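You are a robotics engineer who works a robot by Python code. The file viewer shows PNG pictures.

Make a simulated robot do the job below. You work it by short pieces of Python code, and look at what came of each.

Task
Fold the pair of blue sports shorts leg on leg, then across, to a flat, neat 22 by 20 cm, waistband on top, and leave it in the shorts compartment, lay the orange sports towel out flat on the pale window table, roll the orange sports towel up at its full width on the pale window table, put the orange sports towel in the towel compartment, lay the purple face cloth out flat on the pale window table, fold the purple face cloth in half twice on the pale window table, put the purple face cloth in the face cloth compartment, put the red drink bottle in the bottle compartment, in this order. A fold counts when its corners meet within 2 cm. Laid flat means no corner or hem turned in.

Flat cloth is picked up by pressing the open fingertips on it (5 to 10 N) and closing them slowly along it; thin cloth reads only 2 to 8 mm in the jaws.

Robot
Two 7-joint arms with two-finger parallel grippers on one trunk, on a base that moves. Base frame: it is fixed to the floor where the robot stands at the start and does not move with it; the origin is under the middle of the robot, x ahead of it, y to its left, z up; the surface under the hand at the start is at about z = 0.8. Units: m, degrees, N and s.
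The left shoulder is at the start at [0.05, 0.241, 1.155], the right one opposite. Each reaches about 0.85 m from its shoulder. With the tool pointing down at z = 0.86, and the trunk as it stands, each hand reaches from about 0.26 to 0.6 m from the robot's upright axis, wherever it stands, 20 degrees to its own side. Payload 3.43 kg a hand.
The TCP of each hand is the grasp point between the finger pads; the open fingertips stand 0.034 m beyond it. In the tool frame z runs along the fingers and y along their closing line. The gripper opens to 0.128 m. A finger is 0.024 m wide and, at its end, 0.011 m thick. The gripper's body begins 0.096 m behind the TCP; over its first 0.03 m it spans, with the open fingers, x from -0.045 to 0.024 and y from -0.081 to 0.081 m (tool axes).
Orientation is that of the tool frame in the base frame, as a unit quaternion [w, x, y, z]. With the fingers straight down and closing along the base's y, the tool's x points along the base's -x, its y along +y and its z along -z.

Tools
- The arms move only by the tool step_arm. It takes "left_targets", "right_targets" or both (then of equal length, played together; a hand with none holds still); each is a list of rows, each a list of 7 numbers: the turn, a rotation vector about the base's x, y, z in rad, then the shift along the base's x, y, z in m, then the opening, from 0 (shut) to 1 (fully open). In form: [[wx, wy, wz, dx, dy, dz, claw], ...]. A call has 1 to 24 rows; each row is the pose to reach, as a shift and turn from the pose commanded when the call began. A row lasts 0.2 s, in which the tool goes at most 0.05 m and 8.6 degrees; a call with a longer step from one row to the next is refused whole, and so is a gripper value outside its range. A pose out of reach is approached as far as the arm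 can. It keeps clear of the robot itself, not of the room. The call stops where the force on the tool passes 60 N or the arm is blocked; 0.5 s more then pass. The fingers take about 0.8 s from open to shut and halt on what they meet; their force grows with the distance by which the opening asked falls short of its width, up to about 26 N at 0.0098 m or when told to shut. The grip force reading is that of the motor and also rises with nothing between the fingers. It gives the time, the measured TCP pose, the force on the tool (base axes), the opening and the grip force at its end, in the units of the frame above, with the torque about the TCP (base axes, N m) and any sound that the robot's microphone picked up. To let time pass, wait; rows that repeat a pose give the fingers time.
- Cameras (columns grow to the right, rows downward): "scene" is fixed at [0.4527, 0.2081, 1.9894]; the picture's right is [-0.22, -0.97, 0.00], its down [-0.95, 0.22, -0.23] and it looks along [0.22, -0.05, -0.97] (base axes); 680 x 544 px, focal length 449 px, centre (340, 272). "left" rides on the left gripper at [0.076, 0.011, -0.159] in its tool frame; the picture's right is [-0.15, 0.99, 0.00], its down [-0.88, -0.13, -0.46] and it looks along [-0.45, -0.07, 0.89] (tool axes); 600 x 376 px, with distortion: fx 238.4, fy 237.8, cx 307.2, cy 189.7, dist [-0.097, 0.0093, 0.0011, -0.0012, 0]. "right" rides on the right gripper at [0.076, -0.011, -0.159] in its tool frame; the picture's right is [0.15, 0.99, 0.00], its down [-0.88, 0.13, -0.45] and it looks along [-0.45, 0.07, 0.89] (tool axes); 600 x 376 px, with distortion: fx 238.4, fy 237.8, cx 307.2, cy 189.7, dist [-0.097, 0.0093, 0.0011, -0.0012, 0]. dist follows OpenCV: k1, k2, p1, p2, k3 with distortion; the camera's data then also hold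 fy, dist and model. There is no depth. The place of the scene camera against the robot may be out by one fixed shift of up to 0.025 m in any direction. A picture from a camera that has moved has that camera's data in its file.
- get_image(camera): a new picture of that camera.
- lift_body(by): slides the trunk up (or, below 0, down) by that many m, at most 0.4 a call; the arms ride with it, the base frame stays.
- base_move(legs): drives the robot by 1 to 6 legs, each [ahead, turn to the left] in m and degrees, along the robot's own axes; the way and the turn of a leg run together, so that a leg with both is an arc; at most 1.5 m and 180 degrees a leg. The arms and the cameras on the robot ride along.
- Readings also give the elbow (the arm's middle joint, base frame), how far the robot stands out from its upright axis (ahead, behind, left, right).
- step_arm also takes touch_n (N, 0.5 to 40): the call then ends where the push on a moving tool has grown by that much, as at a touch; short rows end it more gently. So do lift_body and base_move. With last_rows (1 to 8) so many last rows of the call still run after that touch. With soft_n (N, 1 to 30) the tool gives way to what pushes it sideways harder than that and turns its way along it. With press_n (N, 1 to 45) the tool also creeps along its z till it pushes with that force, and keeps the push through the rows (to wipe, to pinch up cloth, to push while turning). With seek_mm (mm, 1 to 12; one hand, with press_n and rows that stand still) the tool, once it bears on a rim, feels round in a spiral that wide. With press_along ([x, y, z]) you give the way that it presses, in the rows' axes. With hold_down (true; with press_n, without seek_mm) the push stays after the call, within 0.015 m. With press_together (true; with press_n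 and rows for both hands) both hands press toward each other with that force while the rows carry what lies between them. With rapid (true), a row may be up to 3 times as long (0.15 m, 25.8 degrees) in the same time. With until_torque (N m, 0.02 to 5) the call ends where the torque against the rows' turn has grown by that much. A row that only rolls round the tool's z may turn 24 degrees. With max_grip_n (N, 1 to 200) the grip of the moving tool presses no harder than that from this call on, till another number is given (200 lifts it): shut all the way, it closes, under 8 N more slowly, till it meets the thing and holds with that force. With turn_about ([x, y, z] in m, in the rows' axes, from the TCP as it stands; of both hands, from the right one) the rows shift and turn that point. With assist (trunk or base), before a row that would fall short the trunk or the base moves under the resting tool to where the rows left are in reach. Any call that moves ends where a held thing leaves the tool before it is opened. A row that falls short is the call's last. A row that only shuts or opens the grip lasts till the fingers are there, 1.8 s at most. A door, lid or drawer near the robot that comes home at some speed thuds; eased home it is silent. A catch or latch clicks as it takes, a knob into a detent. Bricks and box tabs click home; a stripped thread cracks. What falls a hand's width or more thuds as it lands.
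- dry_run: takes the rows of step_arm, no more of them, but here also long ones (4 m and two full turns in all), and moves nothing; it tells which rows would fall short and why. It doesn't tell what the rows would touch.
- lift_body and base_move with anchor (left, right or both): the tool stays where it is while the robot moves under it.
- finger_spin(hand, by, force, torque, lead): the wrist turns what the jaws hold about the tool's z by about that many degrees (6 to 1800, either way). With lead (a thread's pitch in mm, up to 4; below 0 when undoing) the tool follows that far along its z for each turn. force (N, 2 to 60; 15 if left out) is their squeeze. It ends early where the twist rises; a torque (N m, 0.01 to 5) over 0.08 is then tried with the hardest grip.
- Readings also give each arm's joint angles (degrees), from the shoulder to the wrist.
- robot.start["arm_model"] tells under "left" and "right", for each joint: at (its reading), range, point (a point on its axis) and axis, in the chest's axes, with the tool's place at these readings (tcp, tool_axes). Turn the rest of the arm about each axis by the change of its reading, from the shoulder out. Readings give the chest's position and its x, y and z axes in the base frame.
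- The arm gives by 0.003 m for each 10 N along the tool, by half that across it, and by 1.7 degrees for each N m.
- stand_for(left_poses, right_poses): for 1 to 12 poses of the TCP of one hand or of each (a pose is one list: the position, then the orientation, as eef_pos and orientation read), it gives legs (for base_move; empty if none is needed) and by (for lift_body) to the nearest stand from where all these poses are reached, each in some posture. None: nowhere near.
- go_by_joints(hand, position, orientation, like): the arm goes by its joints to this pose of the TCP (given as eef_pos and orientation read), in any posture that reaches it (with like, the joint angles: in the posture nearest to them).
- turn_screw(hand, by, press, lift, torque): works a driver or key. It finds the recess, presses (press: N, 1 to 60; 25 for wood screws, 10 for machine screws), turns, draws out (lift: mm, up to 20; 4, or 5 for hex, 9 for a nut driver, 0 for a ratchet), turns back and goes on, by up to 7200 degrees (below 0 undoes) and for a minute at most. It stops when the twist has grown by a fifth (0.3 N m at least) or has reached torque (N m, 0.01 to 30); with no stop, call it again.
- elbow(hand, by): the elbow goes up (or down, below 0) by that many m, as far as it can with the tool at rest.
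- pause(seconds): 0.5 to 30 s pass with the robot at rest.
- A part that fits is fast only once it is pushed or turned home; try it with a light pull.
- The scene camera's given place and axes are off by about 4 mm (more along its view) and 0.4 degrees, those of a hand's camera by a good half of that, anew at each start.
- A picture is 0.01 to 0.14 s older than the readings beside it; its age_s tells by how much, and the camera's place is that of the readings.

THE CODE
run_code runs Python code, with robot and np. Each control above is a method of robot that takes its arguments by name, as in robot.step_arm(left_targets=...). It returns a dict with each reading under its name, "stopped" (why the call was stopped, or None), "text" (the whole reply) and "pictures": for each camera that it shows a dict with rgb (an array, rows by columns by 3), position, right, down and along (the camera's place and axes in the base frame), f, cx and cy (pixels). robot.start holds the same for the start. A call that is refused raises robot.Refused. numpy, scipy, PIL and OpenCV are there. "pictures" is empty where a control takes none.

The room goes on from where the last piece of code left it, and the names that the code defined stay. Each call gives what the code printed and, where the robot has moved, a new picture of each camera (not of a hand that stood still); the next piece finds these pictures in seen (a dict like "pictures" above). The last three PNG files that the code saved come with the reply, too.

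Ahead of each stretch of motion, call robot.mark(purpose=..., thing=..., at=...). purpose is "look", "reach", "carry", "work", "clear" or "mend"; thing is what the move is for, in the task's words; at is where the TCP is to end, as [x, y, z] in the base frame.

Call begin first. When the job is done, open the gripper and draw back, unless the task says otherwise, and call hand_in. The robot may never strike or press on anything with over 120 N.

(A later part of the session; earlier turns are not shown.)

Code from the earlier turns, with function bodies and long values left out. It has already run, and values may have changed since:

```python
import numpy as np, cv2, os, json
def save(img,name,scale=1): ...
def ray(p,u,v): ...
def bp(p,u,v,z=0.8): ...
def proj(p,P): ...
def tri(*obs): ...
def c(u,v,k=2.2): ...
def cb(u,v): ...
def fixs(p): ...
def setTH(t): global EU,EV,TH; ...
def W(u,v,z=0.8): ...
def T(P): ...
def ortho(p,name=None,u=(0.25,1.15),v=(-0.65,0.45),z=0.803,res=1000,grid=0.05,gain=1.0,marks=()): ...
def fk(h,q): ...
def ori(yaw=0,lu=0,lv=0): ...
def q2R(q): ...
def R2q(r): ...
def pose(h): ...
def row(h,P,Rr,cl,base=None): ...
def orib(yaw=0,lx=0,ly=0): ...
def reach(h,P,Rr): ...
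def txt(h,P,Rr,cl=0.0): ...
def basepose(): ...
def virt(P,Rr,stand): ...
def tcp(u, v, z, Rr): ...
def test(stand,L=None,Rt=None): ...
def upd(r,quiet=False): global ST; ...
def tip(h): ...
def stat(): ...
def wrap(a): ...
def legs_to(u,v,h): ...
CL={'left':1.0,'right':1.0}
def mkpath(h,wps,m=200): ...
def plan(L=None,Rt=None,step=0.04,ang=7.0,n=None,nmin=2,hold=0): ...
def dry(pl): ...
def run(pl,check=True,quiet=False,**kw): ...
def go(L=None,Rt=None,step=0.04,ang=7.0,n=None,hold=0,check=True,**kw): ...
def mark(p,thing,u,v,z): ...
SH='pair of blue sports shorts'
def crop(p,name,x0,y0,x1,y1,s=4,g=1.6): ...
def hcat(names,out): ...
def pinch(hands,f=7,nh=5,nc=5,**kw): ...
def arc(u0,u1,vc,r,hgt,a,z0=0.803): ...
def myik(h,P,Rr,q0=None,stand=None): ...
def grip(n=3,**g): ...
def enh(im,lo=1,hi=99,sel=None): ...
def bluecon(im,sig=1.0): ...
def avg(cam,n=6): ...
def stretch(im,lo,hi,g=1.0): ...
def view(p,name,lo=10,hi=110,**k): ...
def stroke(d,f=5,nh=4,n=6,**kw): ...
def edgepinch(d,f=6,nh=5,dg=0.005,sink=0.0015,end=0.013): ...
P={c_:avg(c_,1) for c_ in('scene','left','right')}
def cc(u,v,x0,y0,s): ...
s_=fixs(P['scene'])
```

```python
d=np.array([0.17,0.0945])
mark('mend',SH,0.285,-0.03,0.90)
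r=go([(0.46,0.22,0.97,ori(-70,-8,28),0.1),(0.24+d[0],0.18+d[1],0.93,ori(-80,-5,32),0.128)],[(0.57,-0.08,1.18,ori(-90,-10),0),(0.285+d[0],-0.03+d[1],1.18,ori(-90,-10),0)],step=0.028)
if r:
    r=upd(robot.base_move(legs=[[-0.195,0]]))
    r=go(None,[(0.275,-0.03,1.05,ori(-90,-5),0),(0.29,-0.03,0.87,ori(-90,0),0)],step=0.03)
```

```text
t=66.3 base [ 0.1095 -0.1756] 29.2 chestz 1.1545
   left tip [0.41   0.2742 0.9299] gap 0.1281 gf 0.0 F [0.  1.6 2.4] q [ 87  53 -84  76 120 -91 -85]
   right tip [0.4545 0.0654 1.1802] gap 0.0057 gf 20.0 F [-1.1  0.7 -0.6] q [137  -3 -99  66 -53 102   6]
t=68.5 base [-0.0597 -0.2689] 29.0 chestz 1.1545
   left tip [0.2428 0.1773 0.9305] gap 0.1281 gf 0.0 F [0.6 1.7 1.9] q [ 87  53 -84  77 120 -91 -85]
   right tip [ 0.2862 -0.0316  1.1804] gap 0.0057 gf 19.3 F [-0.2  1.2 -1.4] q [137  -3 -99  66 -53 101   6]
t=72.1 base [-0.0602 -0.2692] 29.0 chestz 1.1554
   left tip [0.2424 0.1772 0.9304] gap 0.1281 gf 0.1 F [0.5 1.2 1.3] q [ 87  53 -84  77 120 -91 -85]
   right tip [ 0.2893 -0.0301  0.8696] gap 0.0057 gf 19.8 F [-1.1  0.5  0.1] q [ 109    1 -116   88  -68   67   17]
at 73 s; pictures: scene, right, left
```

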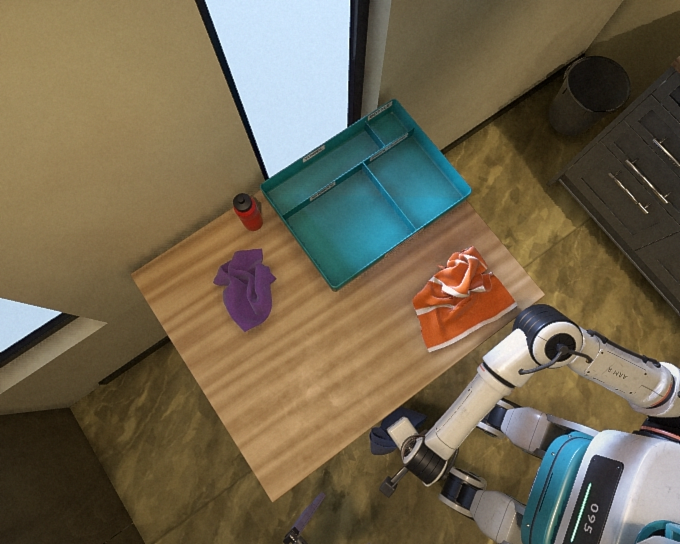

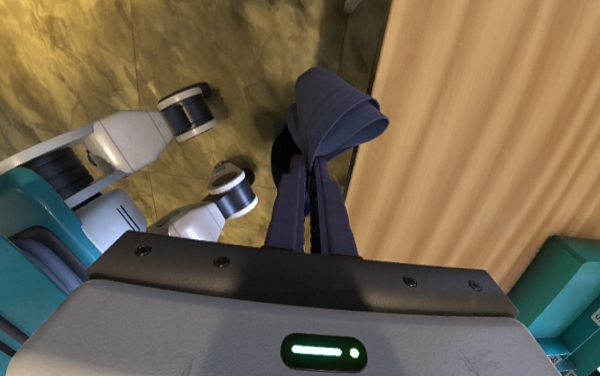

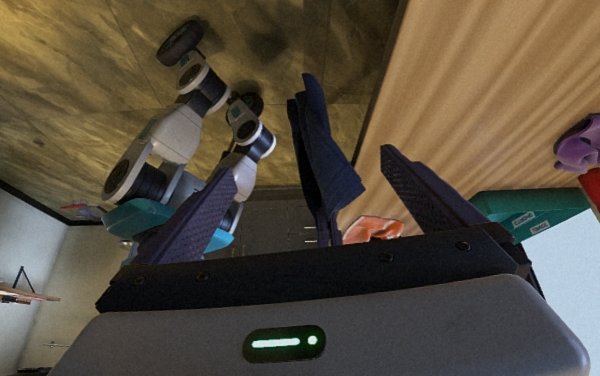

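```python
mark('mend',SH,0.52,-0.03,0.88)
r=go(None,[(0.36,-0.03,0.86,ori(-90,0),0),(0.44,-0.03,0.845,ori(-90,0),0),(0.52,-0.03,0.845,ori(-90,-12),0)],step=0.018)
P={c_:avg(c_,1) for c_ in('left','right')}
crop(P['right'],'a.png',40,20,440,260,3.2,2.2);crop(P['left'],'b.png',280,60,520,270,4,2.2)
```

```text
t=76.8 base [-0.0602 -0.2692] 29.0 chestz 1.1544
   left tip [0.2424 0.1772 0.9303] gap 0.1281 gf 0.1 F [0.3 1.9 0.7] q [ 87  53 -84  77 120 -91 -85]
   right tip [ 0.5205 -0.0295  0.8452] gap 0.0057 gf 19.6 F [-1.6  0.2 -0.3] q [ 100    1 -123   53  -74   68  -13]
at 78 s; pictures: scene, right, a.png, b.png
```

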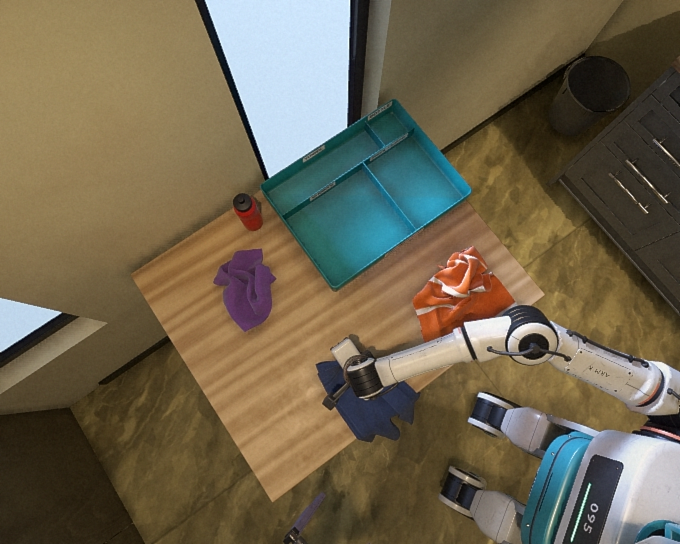

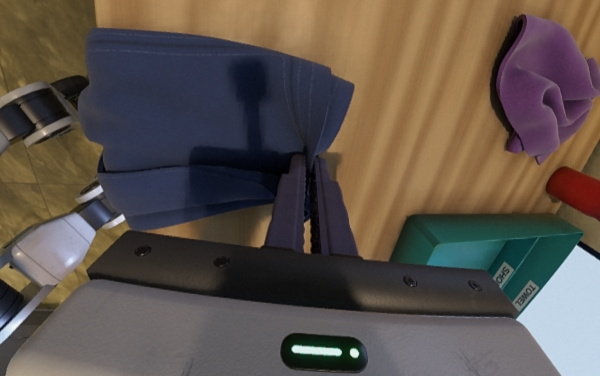

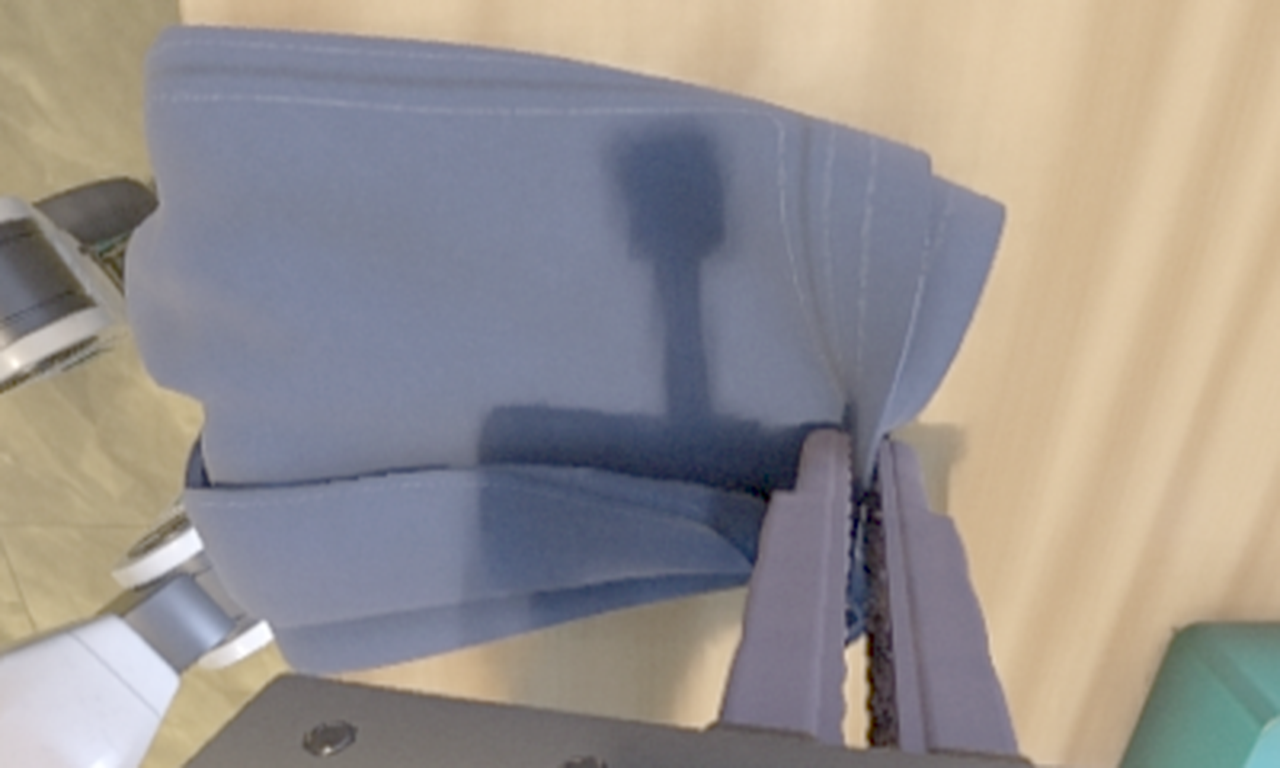

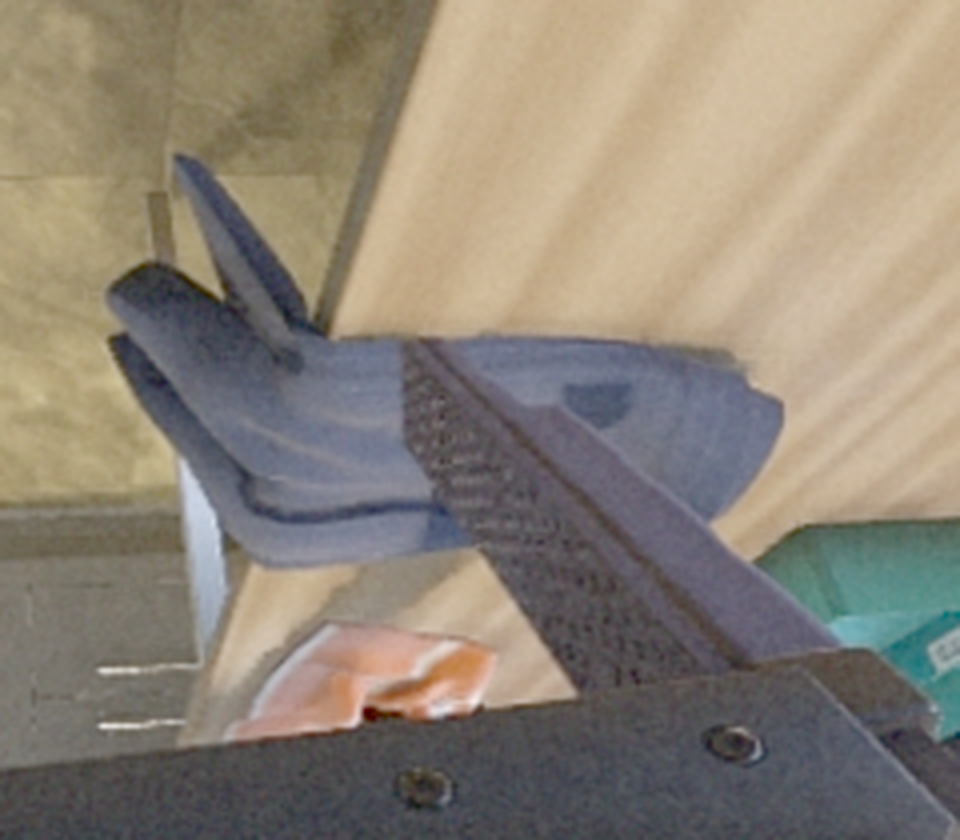

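```python
mark('mend',SH,0.64,-0.03,0.86)
r=go(None,[(0.58,-0.03,0.84,ori(-90,-26),0),(0.645,-0.03,0.835,ori(-90,-40),0)],step=0.018,ang=4)
P={c_:avg(c_,1) for c_ in('scene','left','right')}
k0=dict(u=(0.26,0.72),v=(-0.24,0.14),res=1800,grid=0.02,z=0.81)
view(P['scene'],'t1.png',25,120,**k0);view(P['right'],'t2.png',5,100,**k0);hcat(['t1.png','t2.png'],'a.png')
crop(P['left'],'b.png',280,60,560,270,4,2.2)
```

```text
t=80.7 base [-0.0602 -0.2692] 29.0 chestz 1.1534
   left tip [0.2424 0.1771 0.9305] gap 0.1281 gf 0.0 F [0.4 0.9 1. ] q [ 87  53 -84  77 120 -91 -85]
   right tip [ 0.6451 -0.0304  0.8358] gap 0.0057 gf 19.8 F [-1.8  1.3 -1.1] q [  92   -2 -127   46 -106   59    1]
at 81 s; pictures: scene, right, a.png, b.png
```

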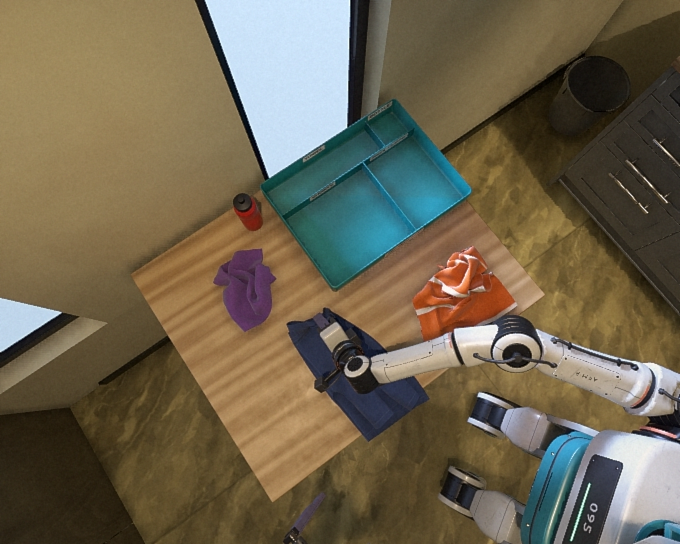

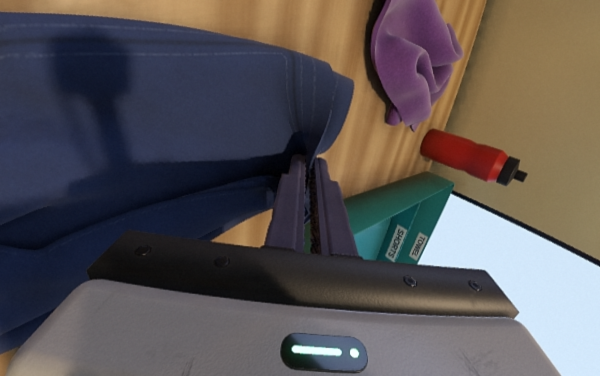

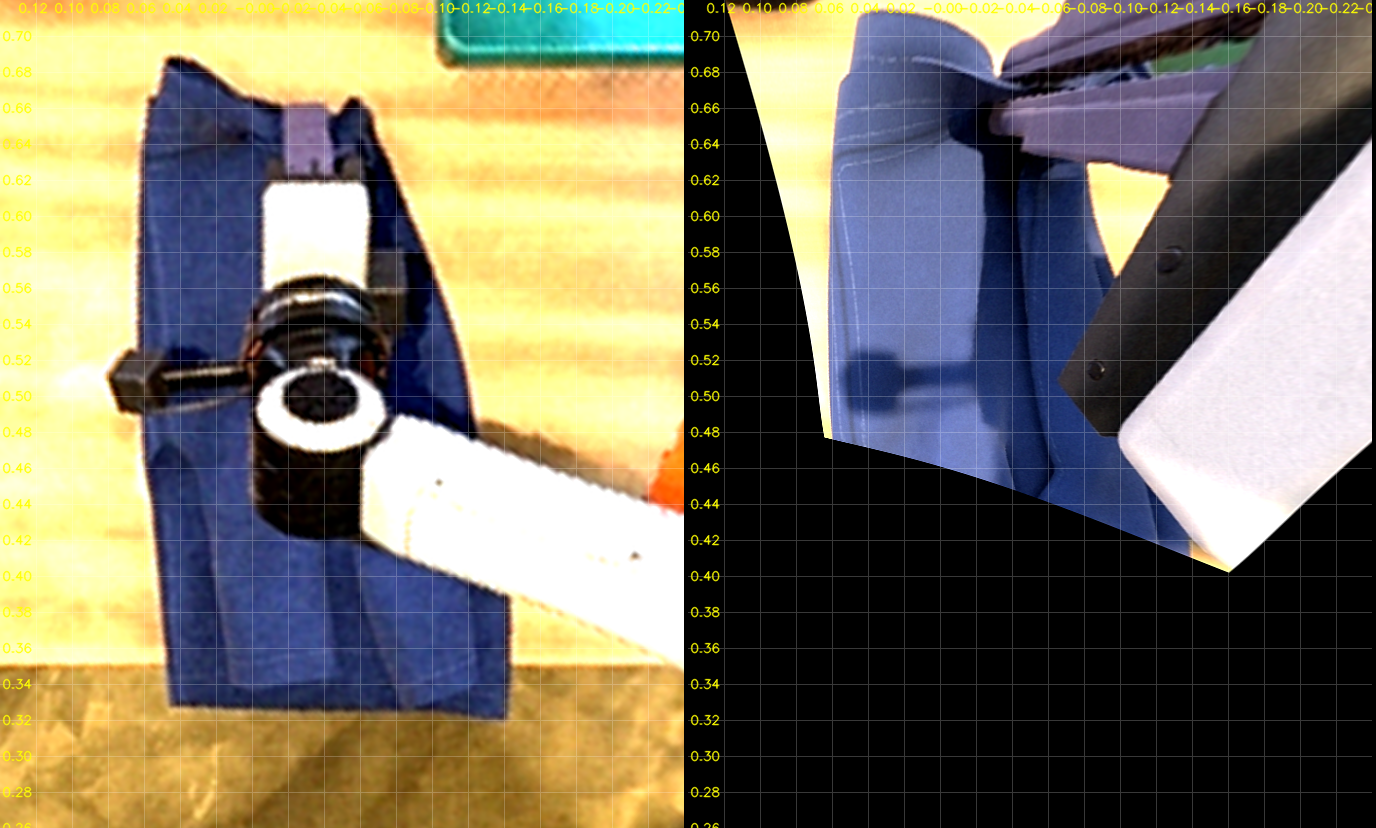

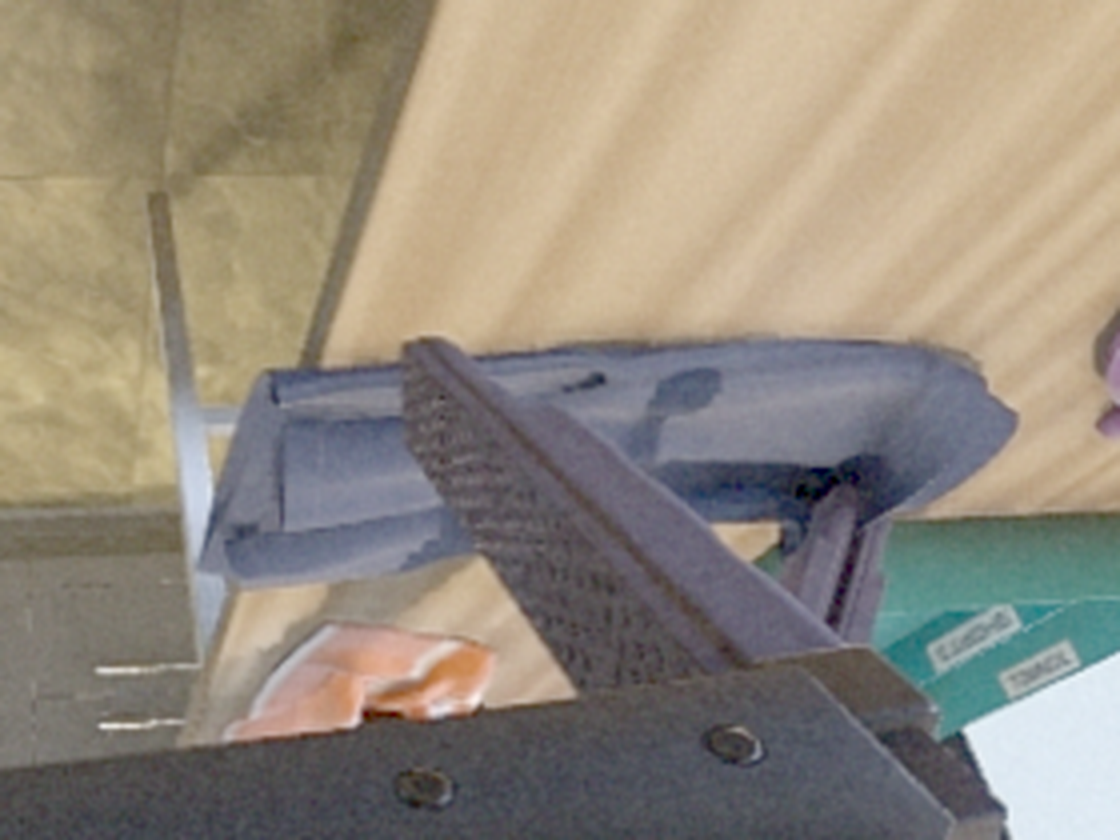

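```python
mark('mend',SH,0.655,-0.03,0.85)
r=upd(robot.base_move(legs=[[0.13,0]],anchor='right'))
r=go(None,[(0.65,-0.03,0.816,ori(-90,5),0)],step=0.018,ang=7)
mark('clear',SH,0.66,-0.08,0.98)
r=grip(2,right=0.03)
r=go(None,[(0.665,-0.032,0.845,None,None),(0.65,-0.07,0.91,ori(-60,0),None),(0.60,-0.11,0.96,ori(0,0,-10),None)],step=0.035)
P={c_:avg(c_,2) for c_ in('scene','left','right')}
k0=dict(u=(0.28,0.72),v=(-0.2,0.1),res=2000,grid=0.02,z=0.81)
view(P['scene'],'t1.png',25,120,**k0);view(P['right'],'t2.png',5,100,**k0);hcat(['t1.png','t2.png'],'a.png')
```

```text
t=84.2 base [ 0.0521 -0.2055] 28.8 chestz 1.1534
   left tip [0.3579 0.24   0.9302] gap 0.1281 gf 0.1 F [-0.2  0.3  0.8] q [ 87  53 -84  77 120 -91 -85]
   right tip [ 0.6461 -0.0315  0.8349] gap 0.0057 gf 19.2 F [-0.5  1.6 -0.5] q [ 104    9 -130   90 -116   69   31]
t=86.0 base [ 0.0521 -0.2055] 28.8 chestz 1.1534
   left tip [0.3576 0.2398 0.9305] gap 0.1281 gf 0.1 F [-0.1  0.3  1.4] q [ 87  53 -84  77 120 -91 -85]
   right tip [ 0.6495 -0.03    0.8166] gap 0.0057 gf 18.5 F [-0.9  0.2  1.3] q [  89    9 -107   38  -73   81  -33]
t=90.2 base [ 0.0521 -0.2055] 28.8 chestz 1.153
   left tip [0.3575 0.2399 0.9304] gap 0.1281 gf 0.2 F [0.7 1.4 1. ] q [ 87  53 -84  77 120 -91 -85]
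   right tip [ 0.6001 -0.1102  0.9604] gap 0.0297 gf 0.1 F [0.2 0.8 0.8] q [ 104   42  -98   90  -77   82 -103]
at 90 s; pictures: scene, right, left, a.png
```

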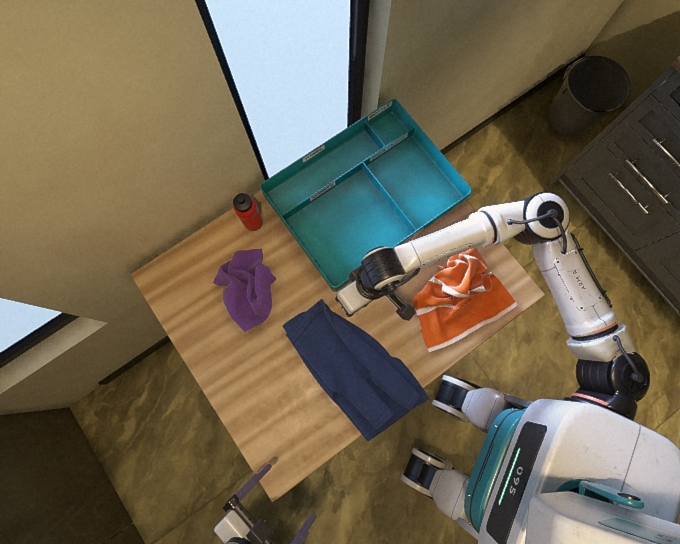

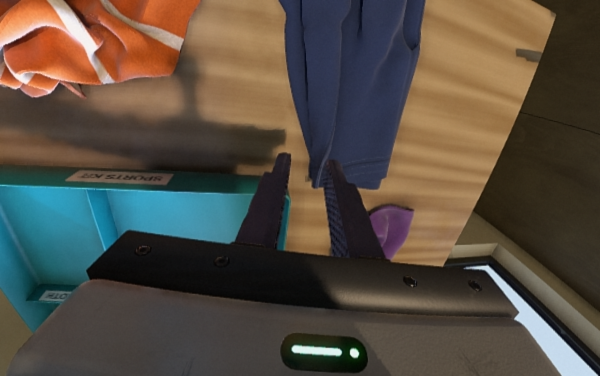

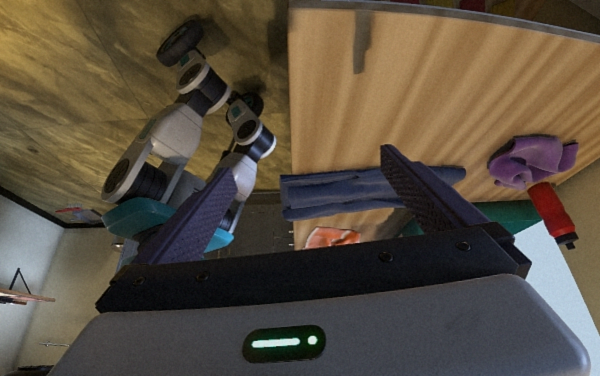

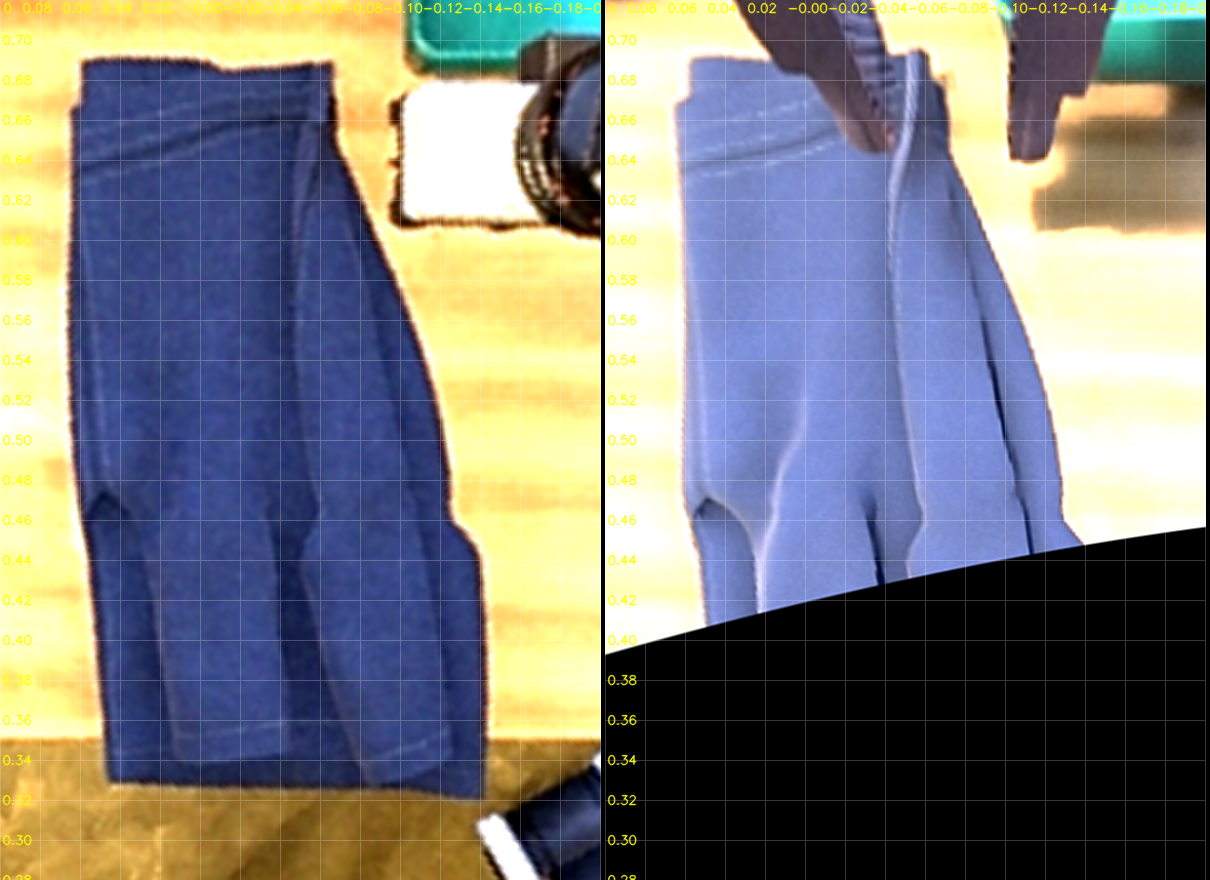

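```python
mark('mend',SH,0.47,-0.15,0.845)
r=go(None,[(0.50,-0.05,0.90,ori(-65,0,0),0.128),(0.47,-0.028,0.845,ori(-90),0.128),(0.47,-0.028,0.810,ori(-90),0.128)],step=0.03)
r=go(None,[(0.47,-0.08,0.810,ori(-86),None),(0.468,-0.135,0.810,ori(-78),None)],step=0.012)
P={c_:avg(c_,2) for c_ in('scene','right')}
view(P['scene'],'t1.png',25,120,**k0);view(P['right'],'t2.png',5,100,**k0);hcat(['t1.png','t2.png'],'a.png')
crop(P['right'],'b.png',60,0,540,250,2.7,2.2)
```

```text
t=93.7 base [ 0.0521 -0.2055] 28.8 chestz 1.1532
   left tip [0.3575 0.2398 0.9305] gap 0.1281 gf 0.0 F [1.  1.  1.4] q [ 87  53 -84  77 120 -91 -85]
   right tip [ 0.4698 -0.0282  0.8097] gap 0.1281 gf 0.0 F [-0.4  0.1  1.9] q [  98   16 -113   91  -82   69   12]
t=96.1 base [ 0.0521 -0.2055] 28.8 chestz 1.1531
   left tip [0.3576 0.24   0.9303] gap 0.1281 gf 0.0 F [0.9 1.  1.3] q [ 87  53 -84  77 120 -91 -85]
   right tip [ 0.4677 -0.1343  0.8105] gap 0.1281 gf 0.1 F [-1.1  1.1 -0.2] q [ 101   35 -117  113  -90   67    3]
at 96 s; pictures: scene, right, a.png, b.png
```

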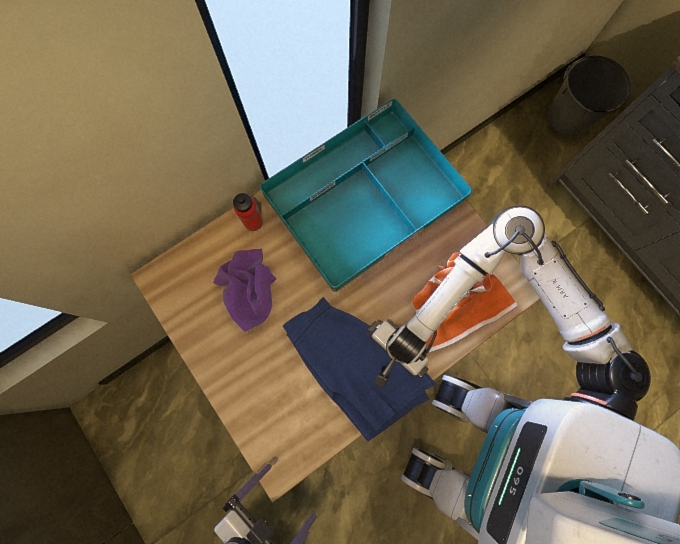

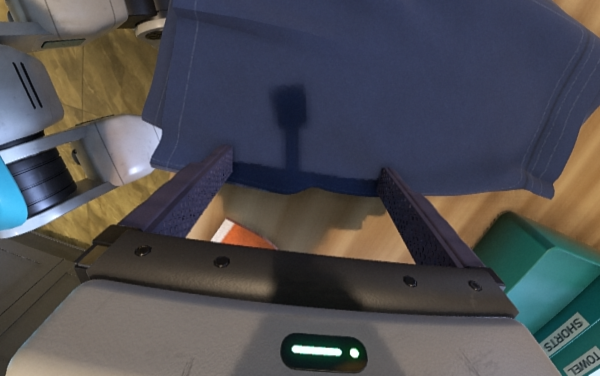

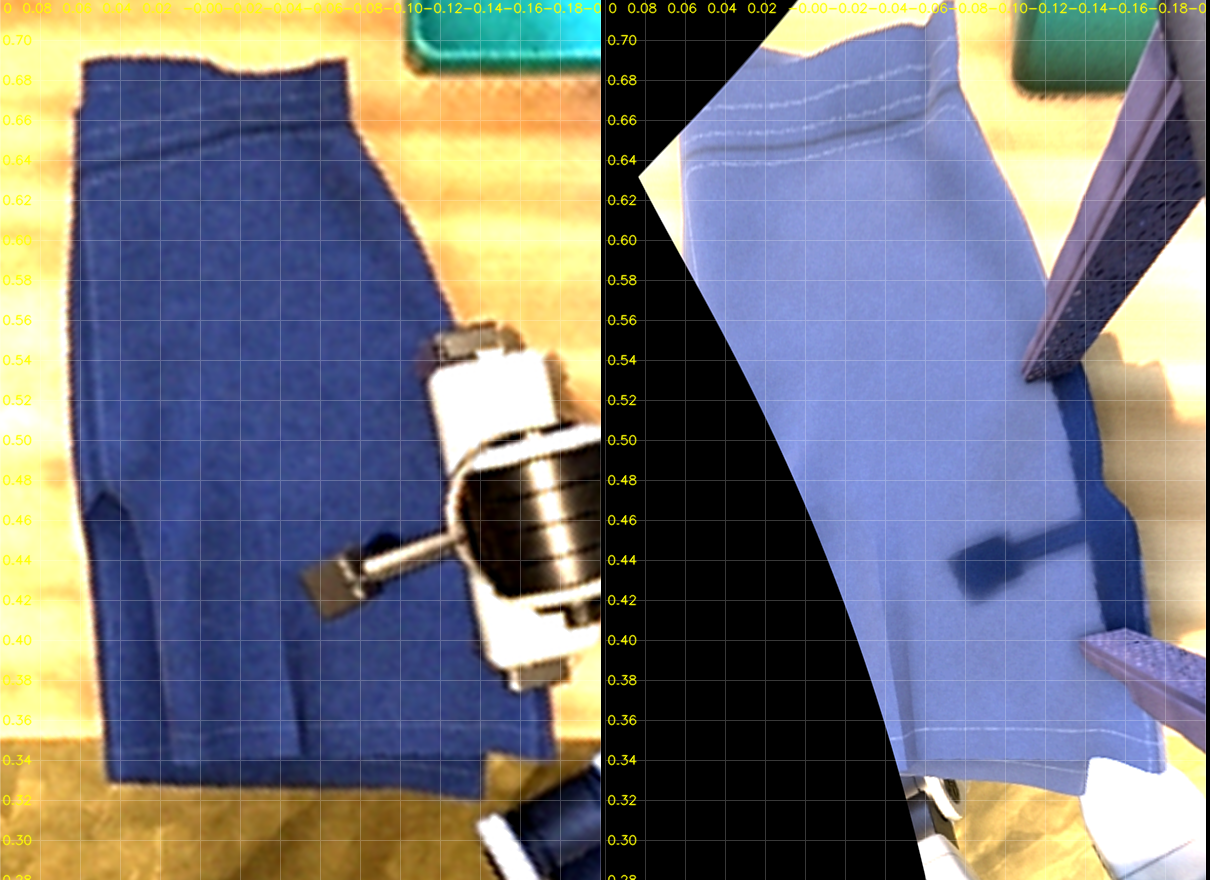

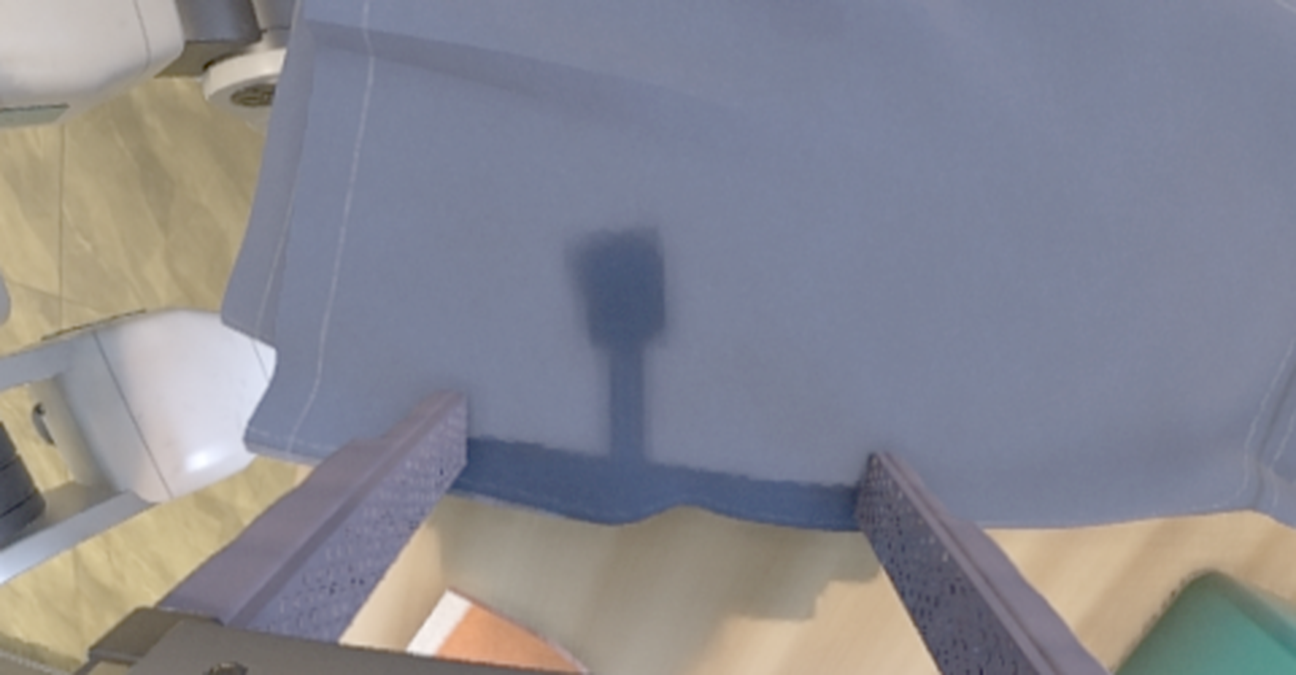

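```python
mark('mend',SH,0.365,0.0,0.89)
r=go([(0.34,0.17,0.93,ori(-55,-3,20),0.09),(0.34,0.07,0.90,ori(-20,-3,8),0.06),(0.355,0.005,0.86,ori(0,0,0),0.05)],
     [(0.47,-0.14,0.85,None,None),(0.58,-0.10,0.89,ori(-85),0.08),(0.66,-0.06,0.89,ori(-90,0,0),0.05)])
P={c_:avg(c_,3) for c_ in('scene','left','right')}
crop(P['left'],'a.png',100,90,420,270,4,2.2);crop(P['right'],'b.png',40,0,440,240,3.2,2.2)
```

```text
t=99.1 base [ 0.0521 -0.2055] 28.8 chestz 1.1532
   left tip [0.3544 0.0042 0.8594] gap 0.0501 gf 0.0 F [-0.5  1.8  0.6] q [  97   21 -101  111   93  -80   61]
   right tip [ 0.6588 -0.0599  0.8896] gap 0.0501 gf 0.1 F [-1.7 -0.5  1.4] q [  99   18 -109   54  -73   83  -27]
at 99 s; pictures: scene, right, left, a.png, b.png
```

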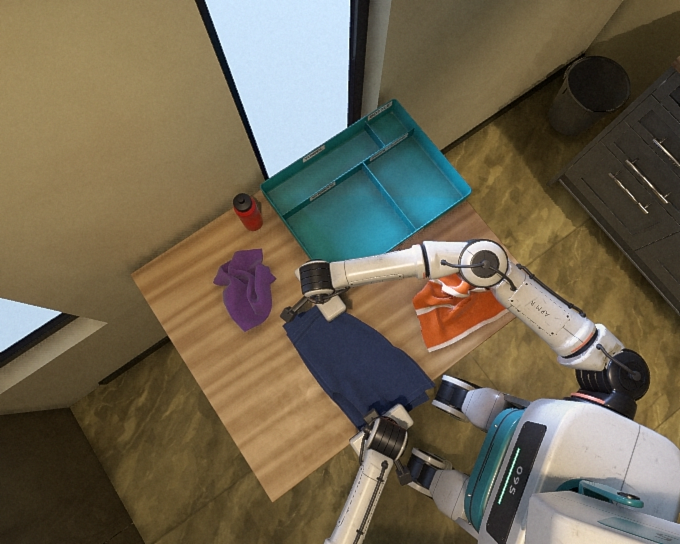

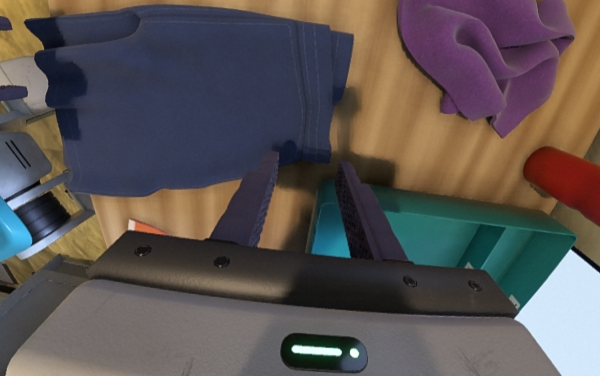

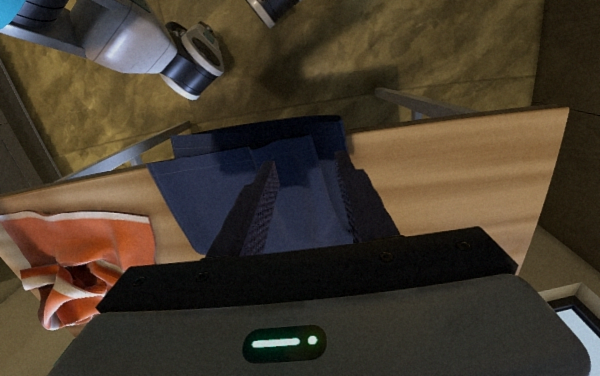

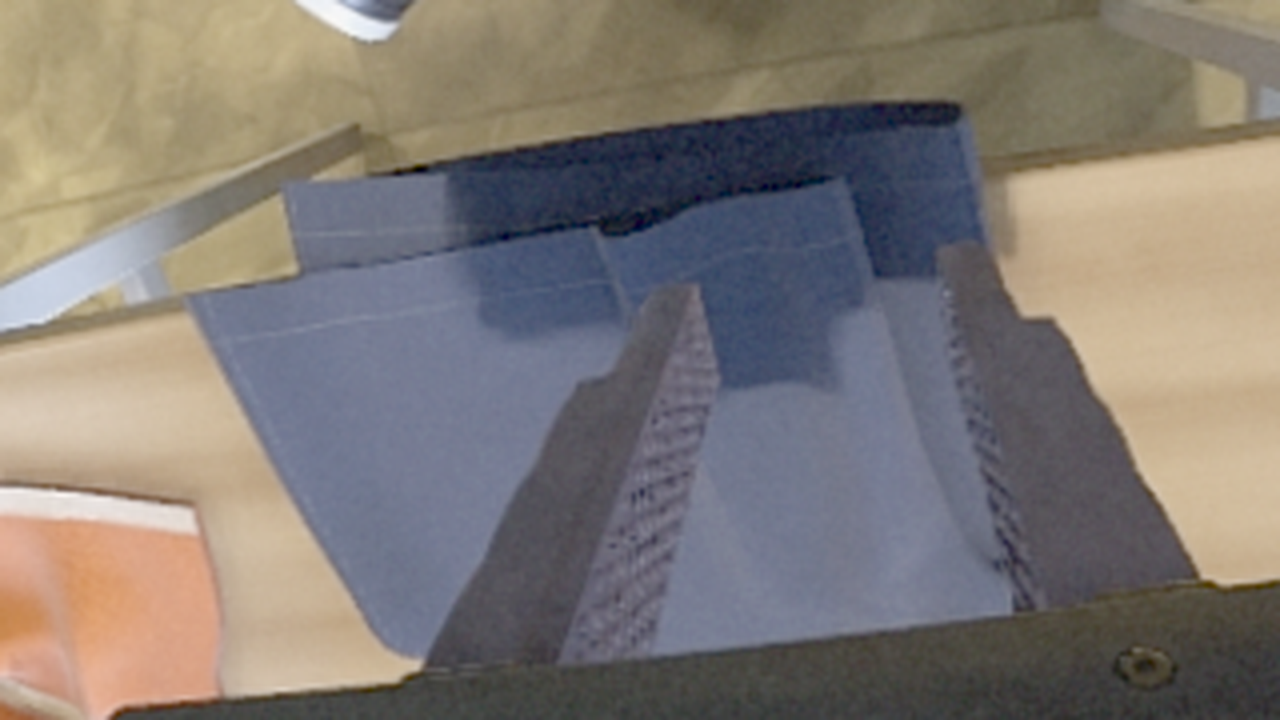

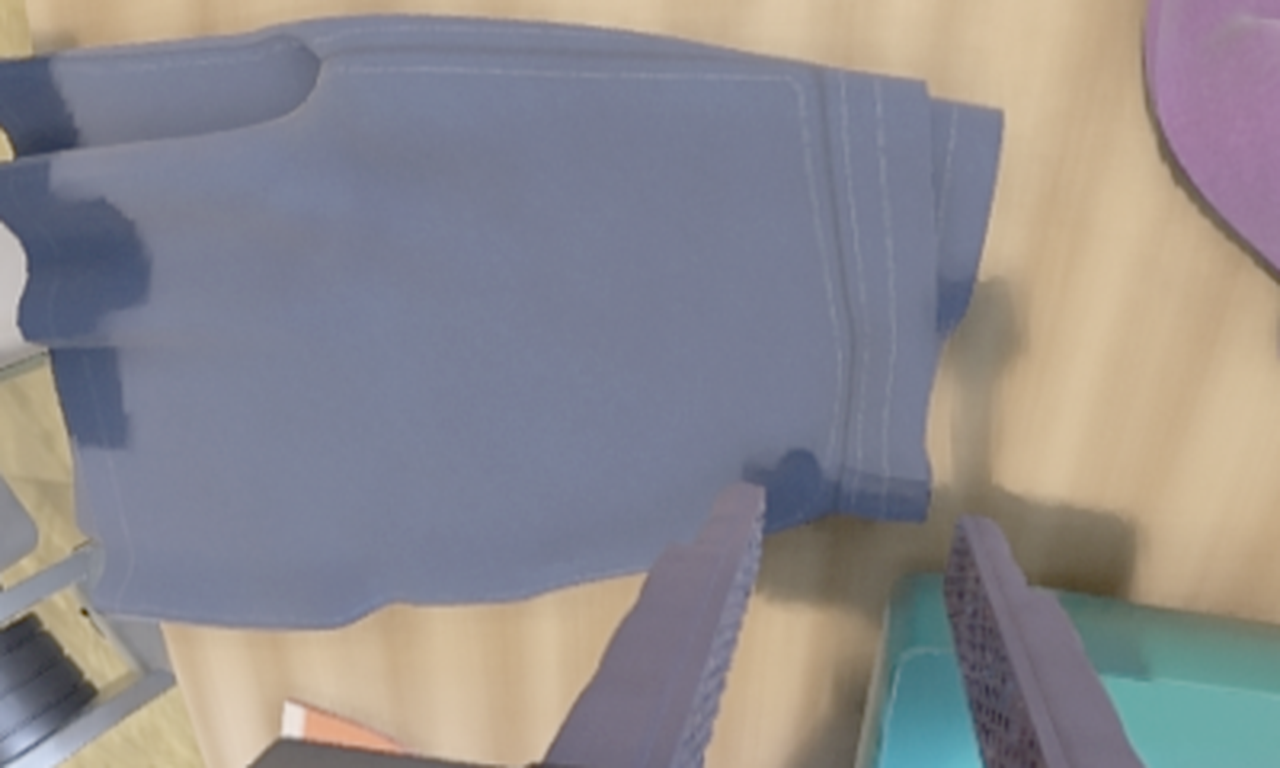

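```python
k1=dict(u=(0.29,0.41),v=(-0.2,0.08),res=4500,grid=0.02,z=0.805)
view(P['scene'],'a.png',25,120,**k1);view(P['left'],'b.png',0,70,**k1)
print(T(P['left']['position']))
PL=avg('left',8);save(stretch(PL['rgb'][105:185,140:360],0,70,1.2),'c.png',6)
```

```text
[0.2789 0.0151 1.0528]
at 99 s; pictures: a.png, b.png, c.png
```

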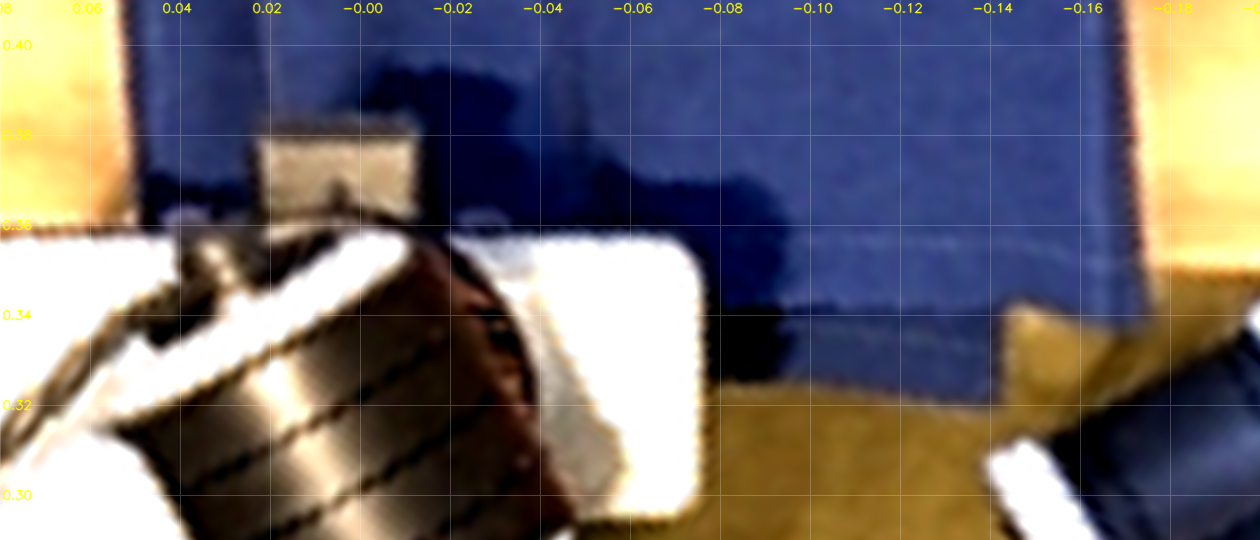

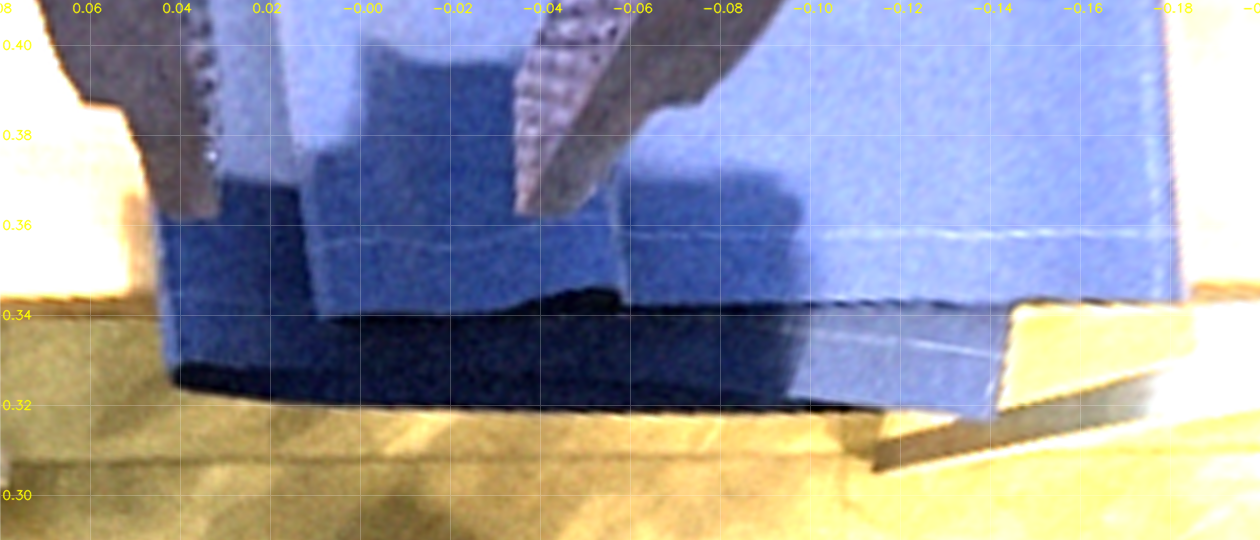

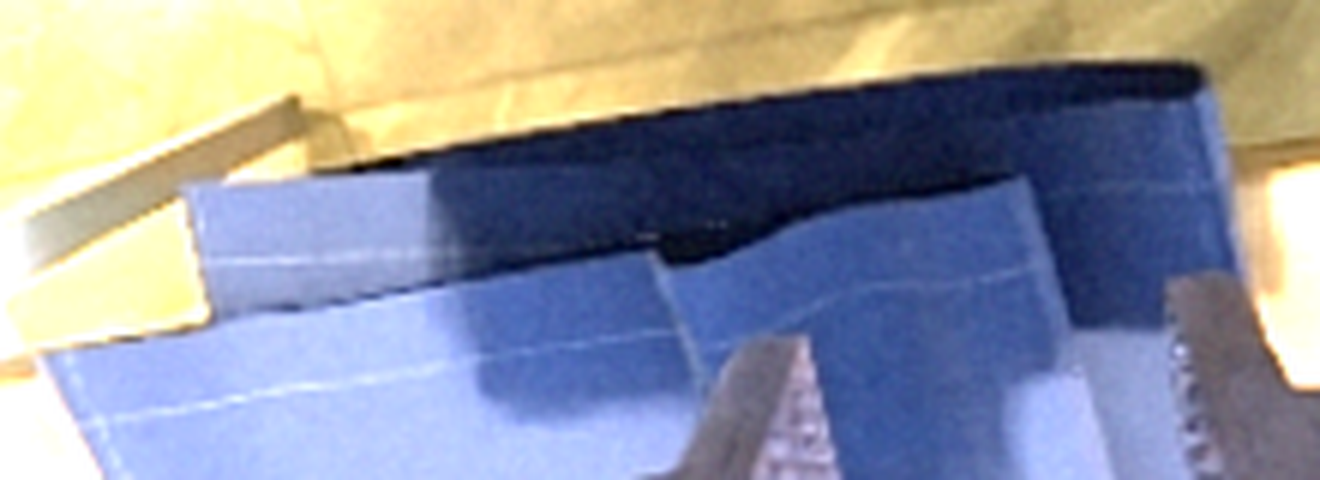

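```python
def close(hands,n=4):
    rows={}
    for h in hands:
        g0=CL[h]*0.128;gs=[g for g in np.arange(g0-0.006,0.0125,-0.006)]+[0,0]
        rows[h+'_targets']=[[0,0,0,0,0,0,float(g/0.128)] for g in gs];CL[h]=0.
    m=max(len(v) for v in rows.values())
    for k_ in rows: rows[k_]+= [rows[k_][-1]]*(m-len(rows[k_]))
    return upd(robot.step_arm(**rows))
mark('mend',SH,0.385,0.006,0.845)
r=go([(0.383,0.006,0.835,ori(0),0.034),(0.385,0.006,0.8105,ori(0),None)],None,step=0.02)
r=close(['left'])
P={c_:avg(c_,2) for c_ in('left','right')}
save(stretch(P['left']['rgb'][90:240,120:420],0,80,1.3),'a.png',4);crop(P['right'],'b.png',0,0,300,220,4,2.2)
```

```text
t=100.3 base [ 0.0521 -0.2055] 28.8 chestz 1.1531
   left tip [0.3859 0.0063 0.8107] gap 0.0342 gf 0.1 F [-0.8  0.3  0.3] q [  91   17 -104  102   88  -76   56]
   right tip [ 0.66   -0.0606  0.8893] gap 0.0501 gf 0.1 F [-2.1 -0.   1.6] q [  99   18 -109   55  -73   82  -27]
t=112.2 base [ 0.0521 -0.2055] 28.8 chestz 1.1531
   left tip [0.3851 0.0067 0.8117] gap 0.0087 gf 20.6 F [0.  0.  0.1] q [  91   18 -104  103   88  -76   57]
   right tip [ 0.66   -0.0607  0.8893] gap 0.0501 gf 0.0 F [-2.1 -0.   1.6] q [  99   18 -109   55  -73   82  -27]
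at 112 s; pictures: scene, left, a.png, b.png
```

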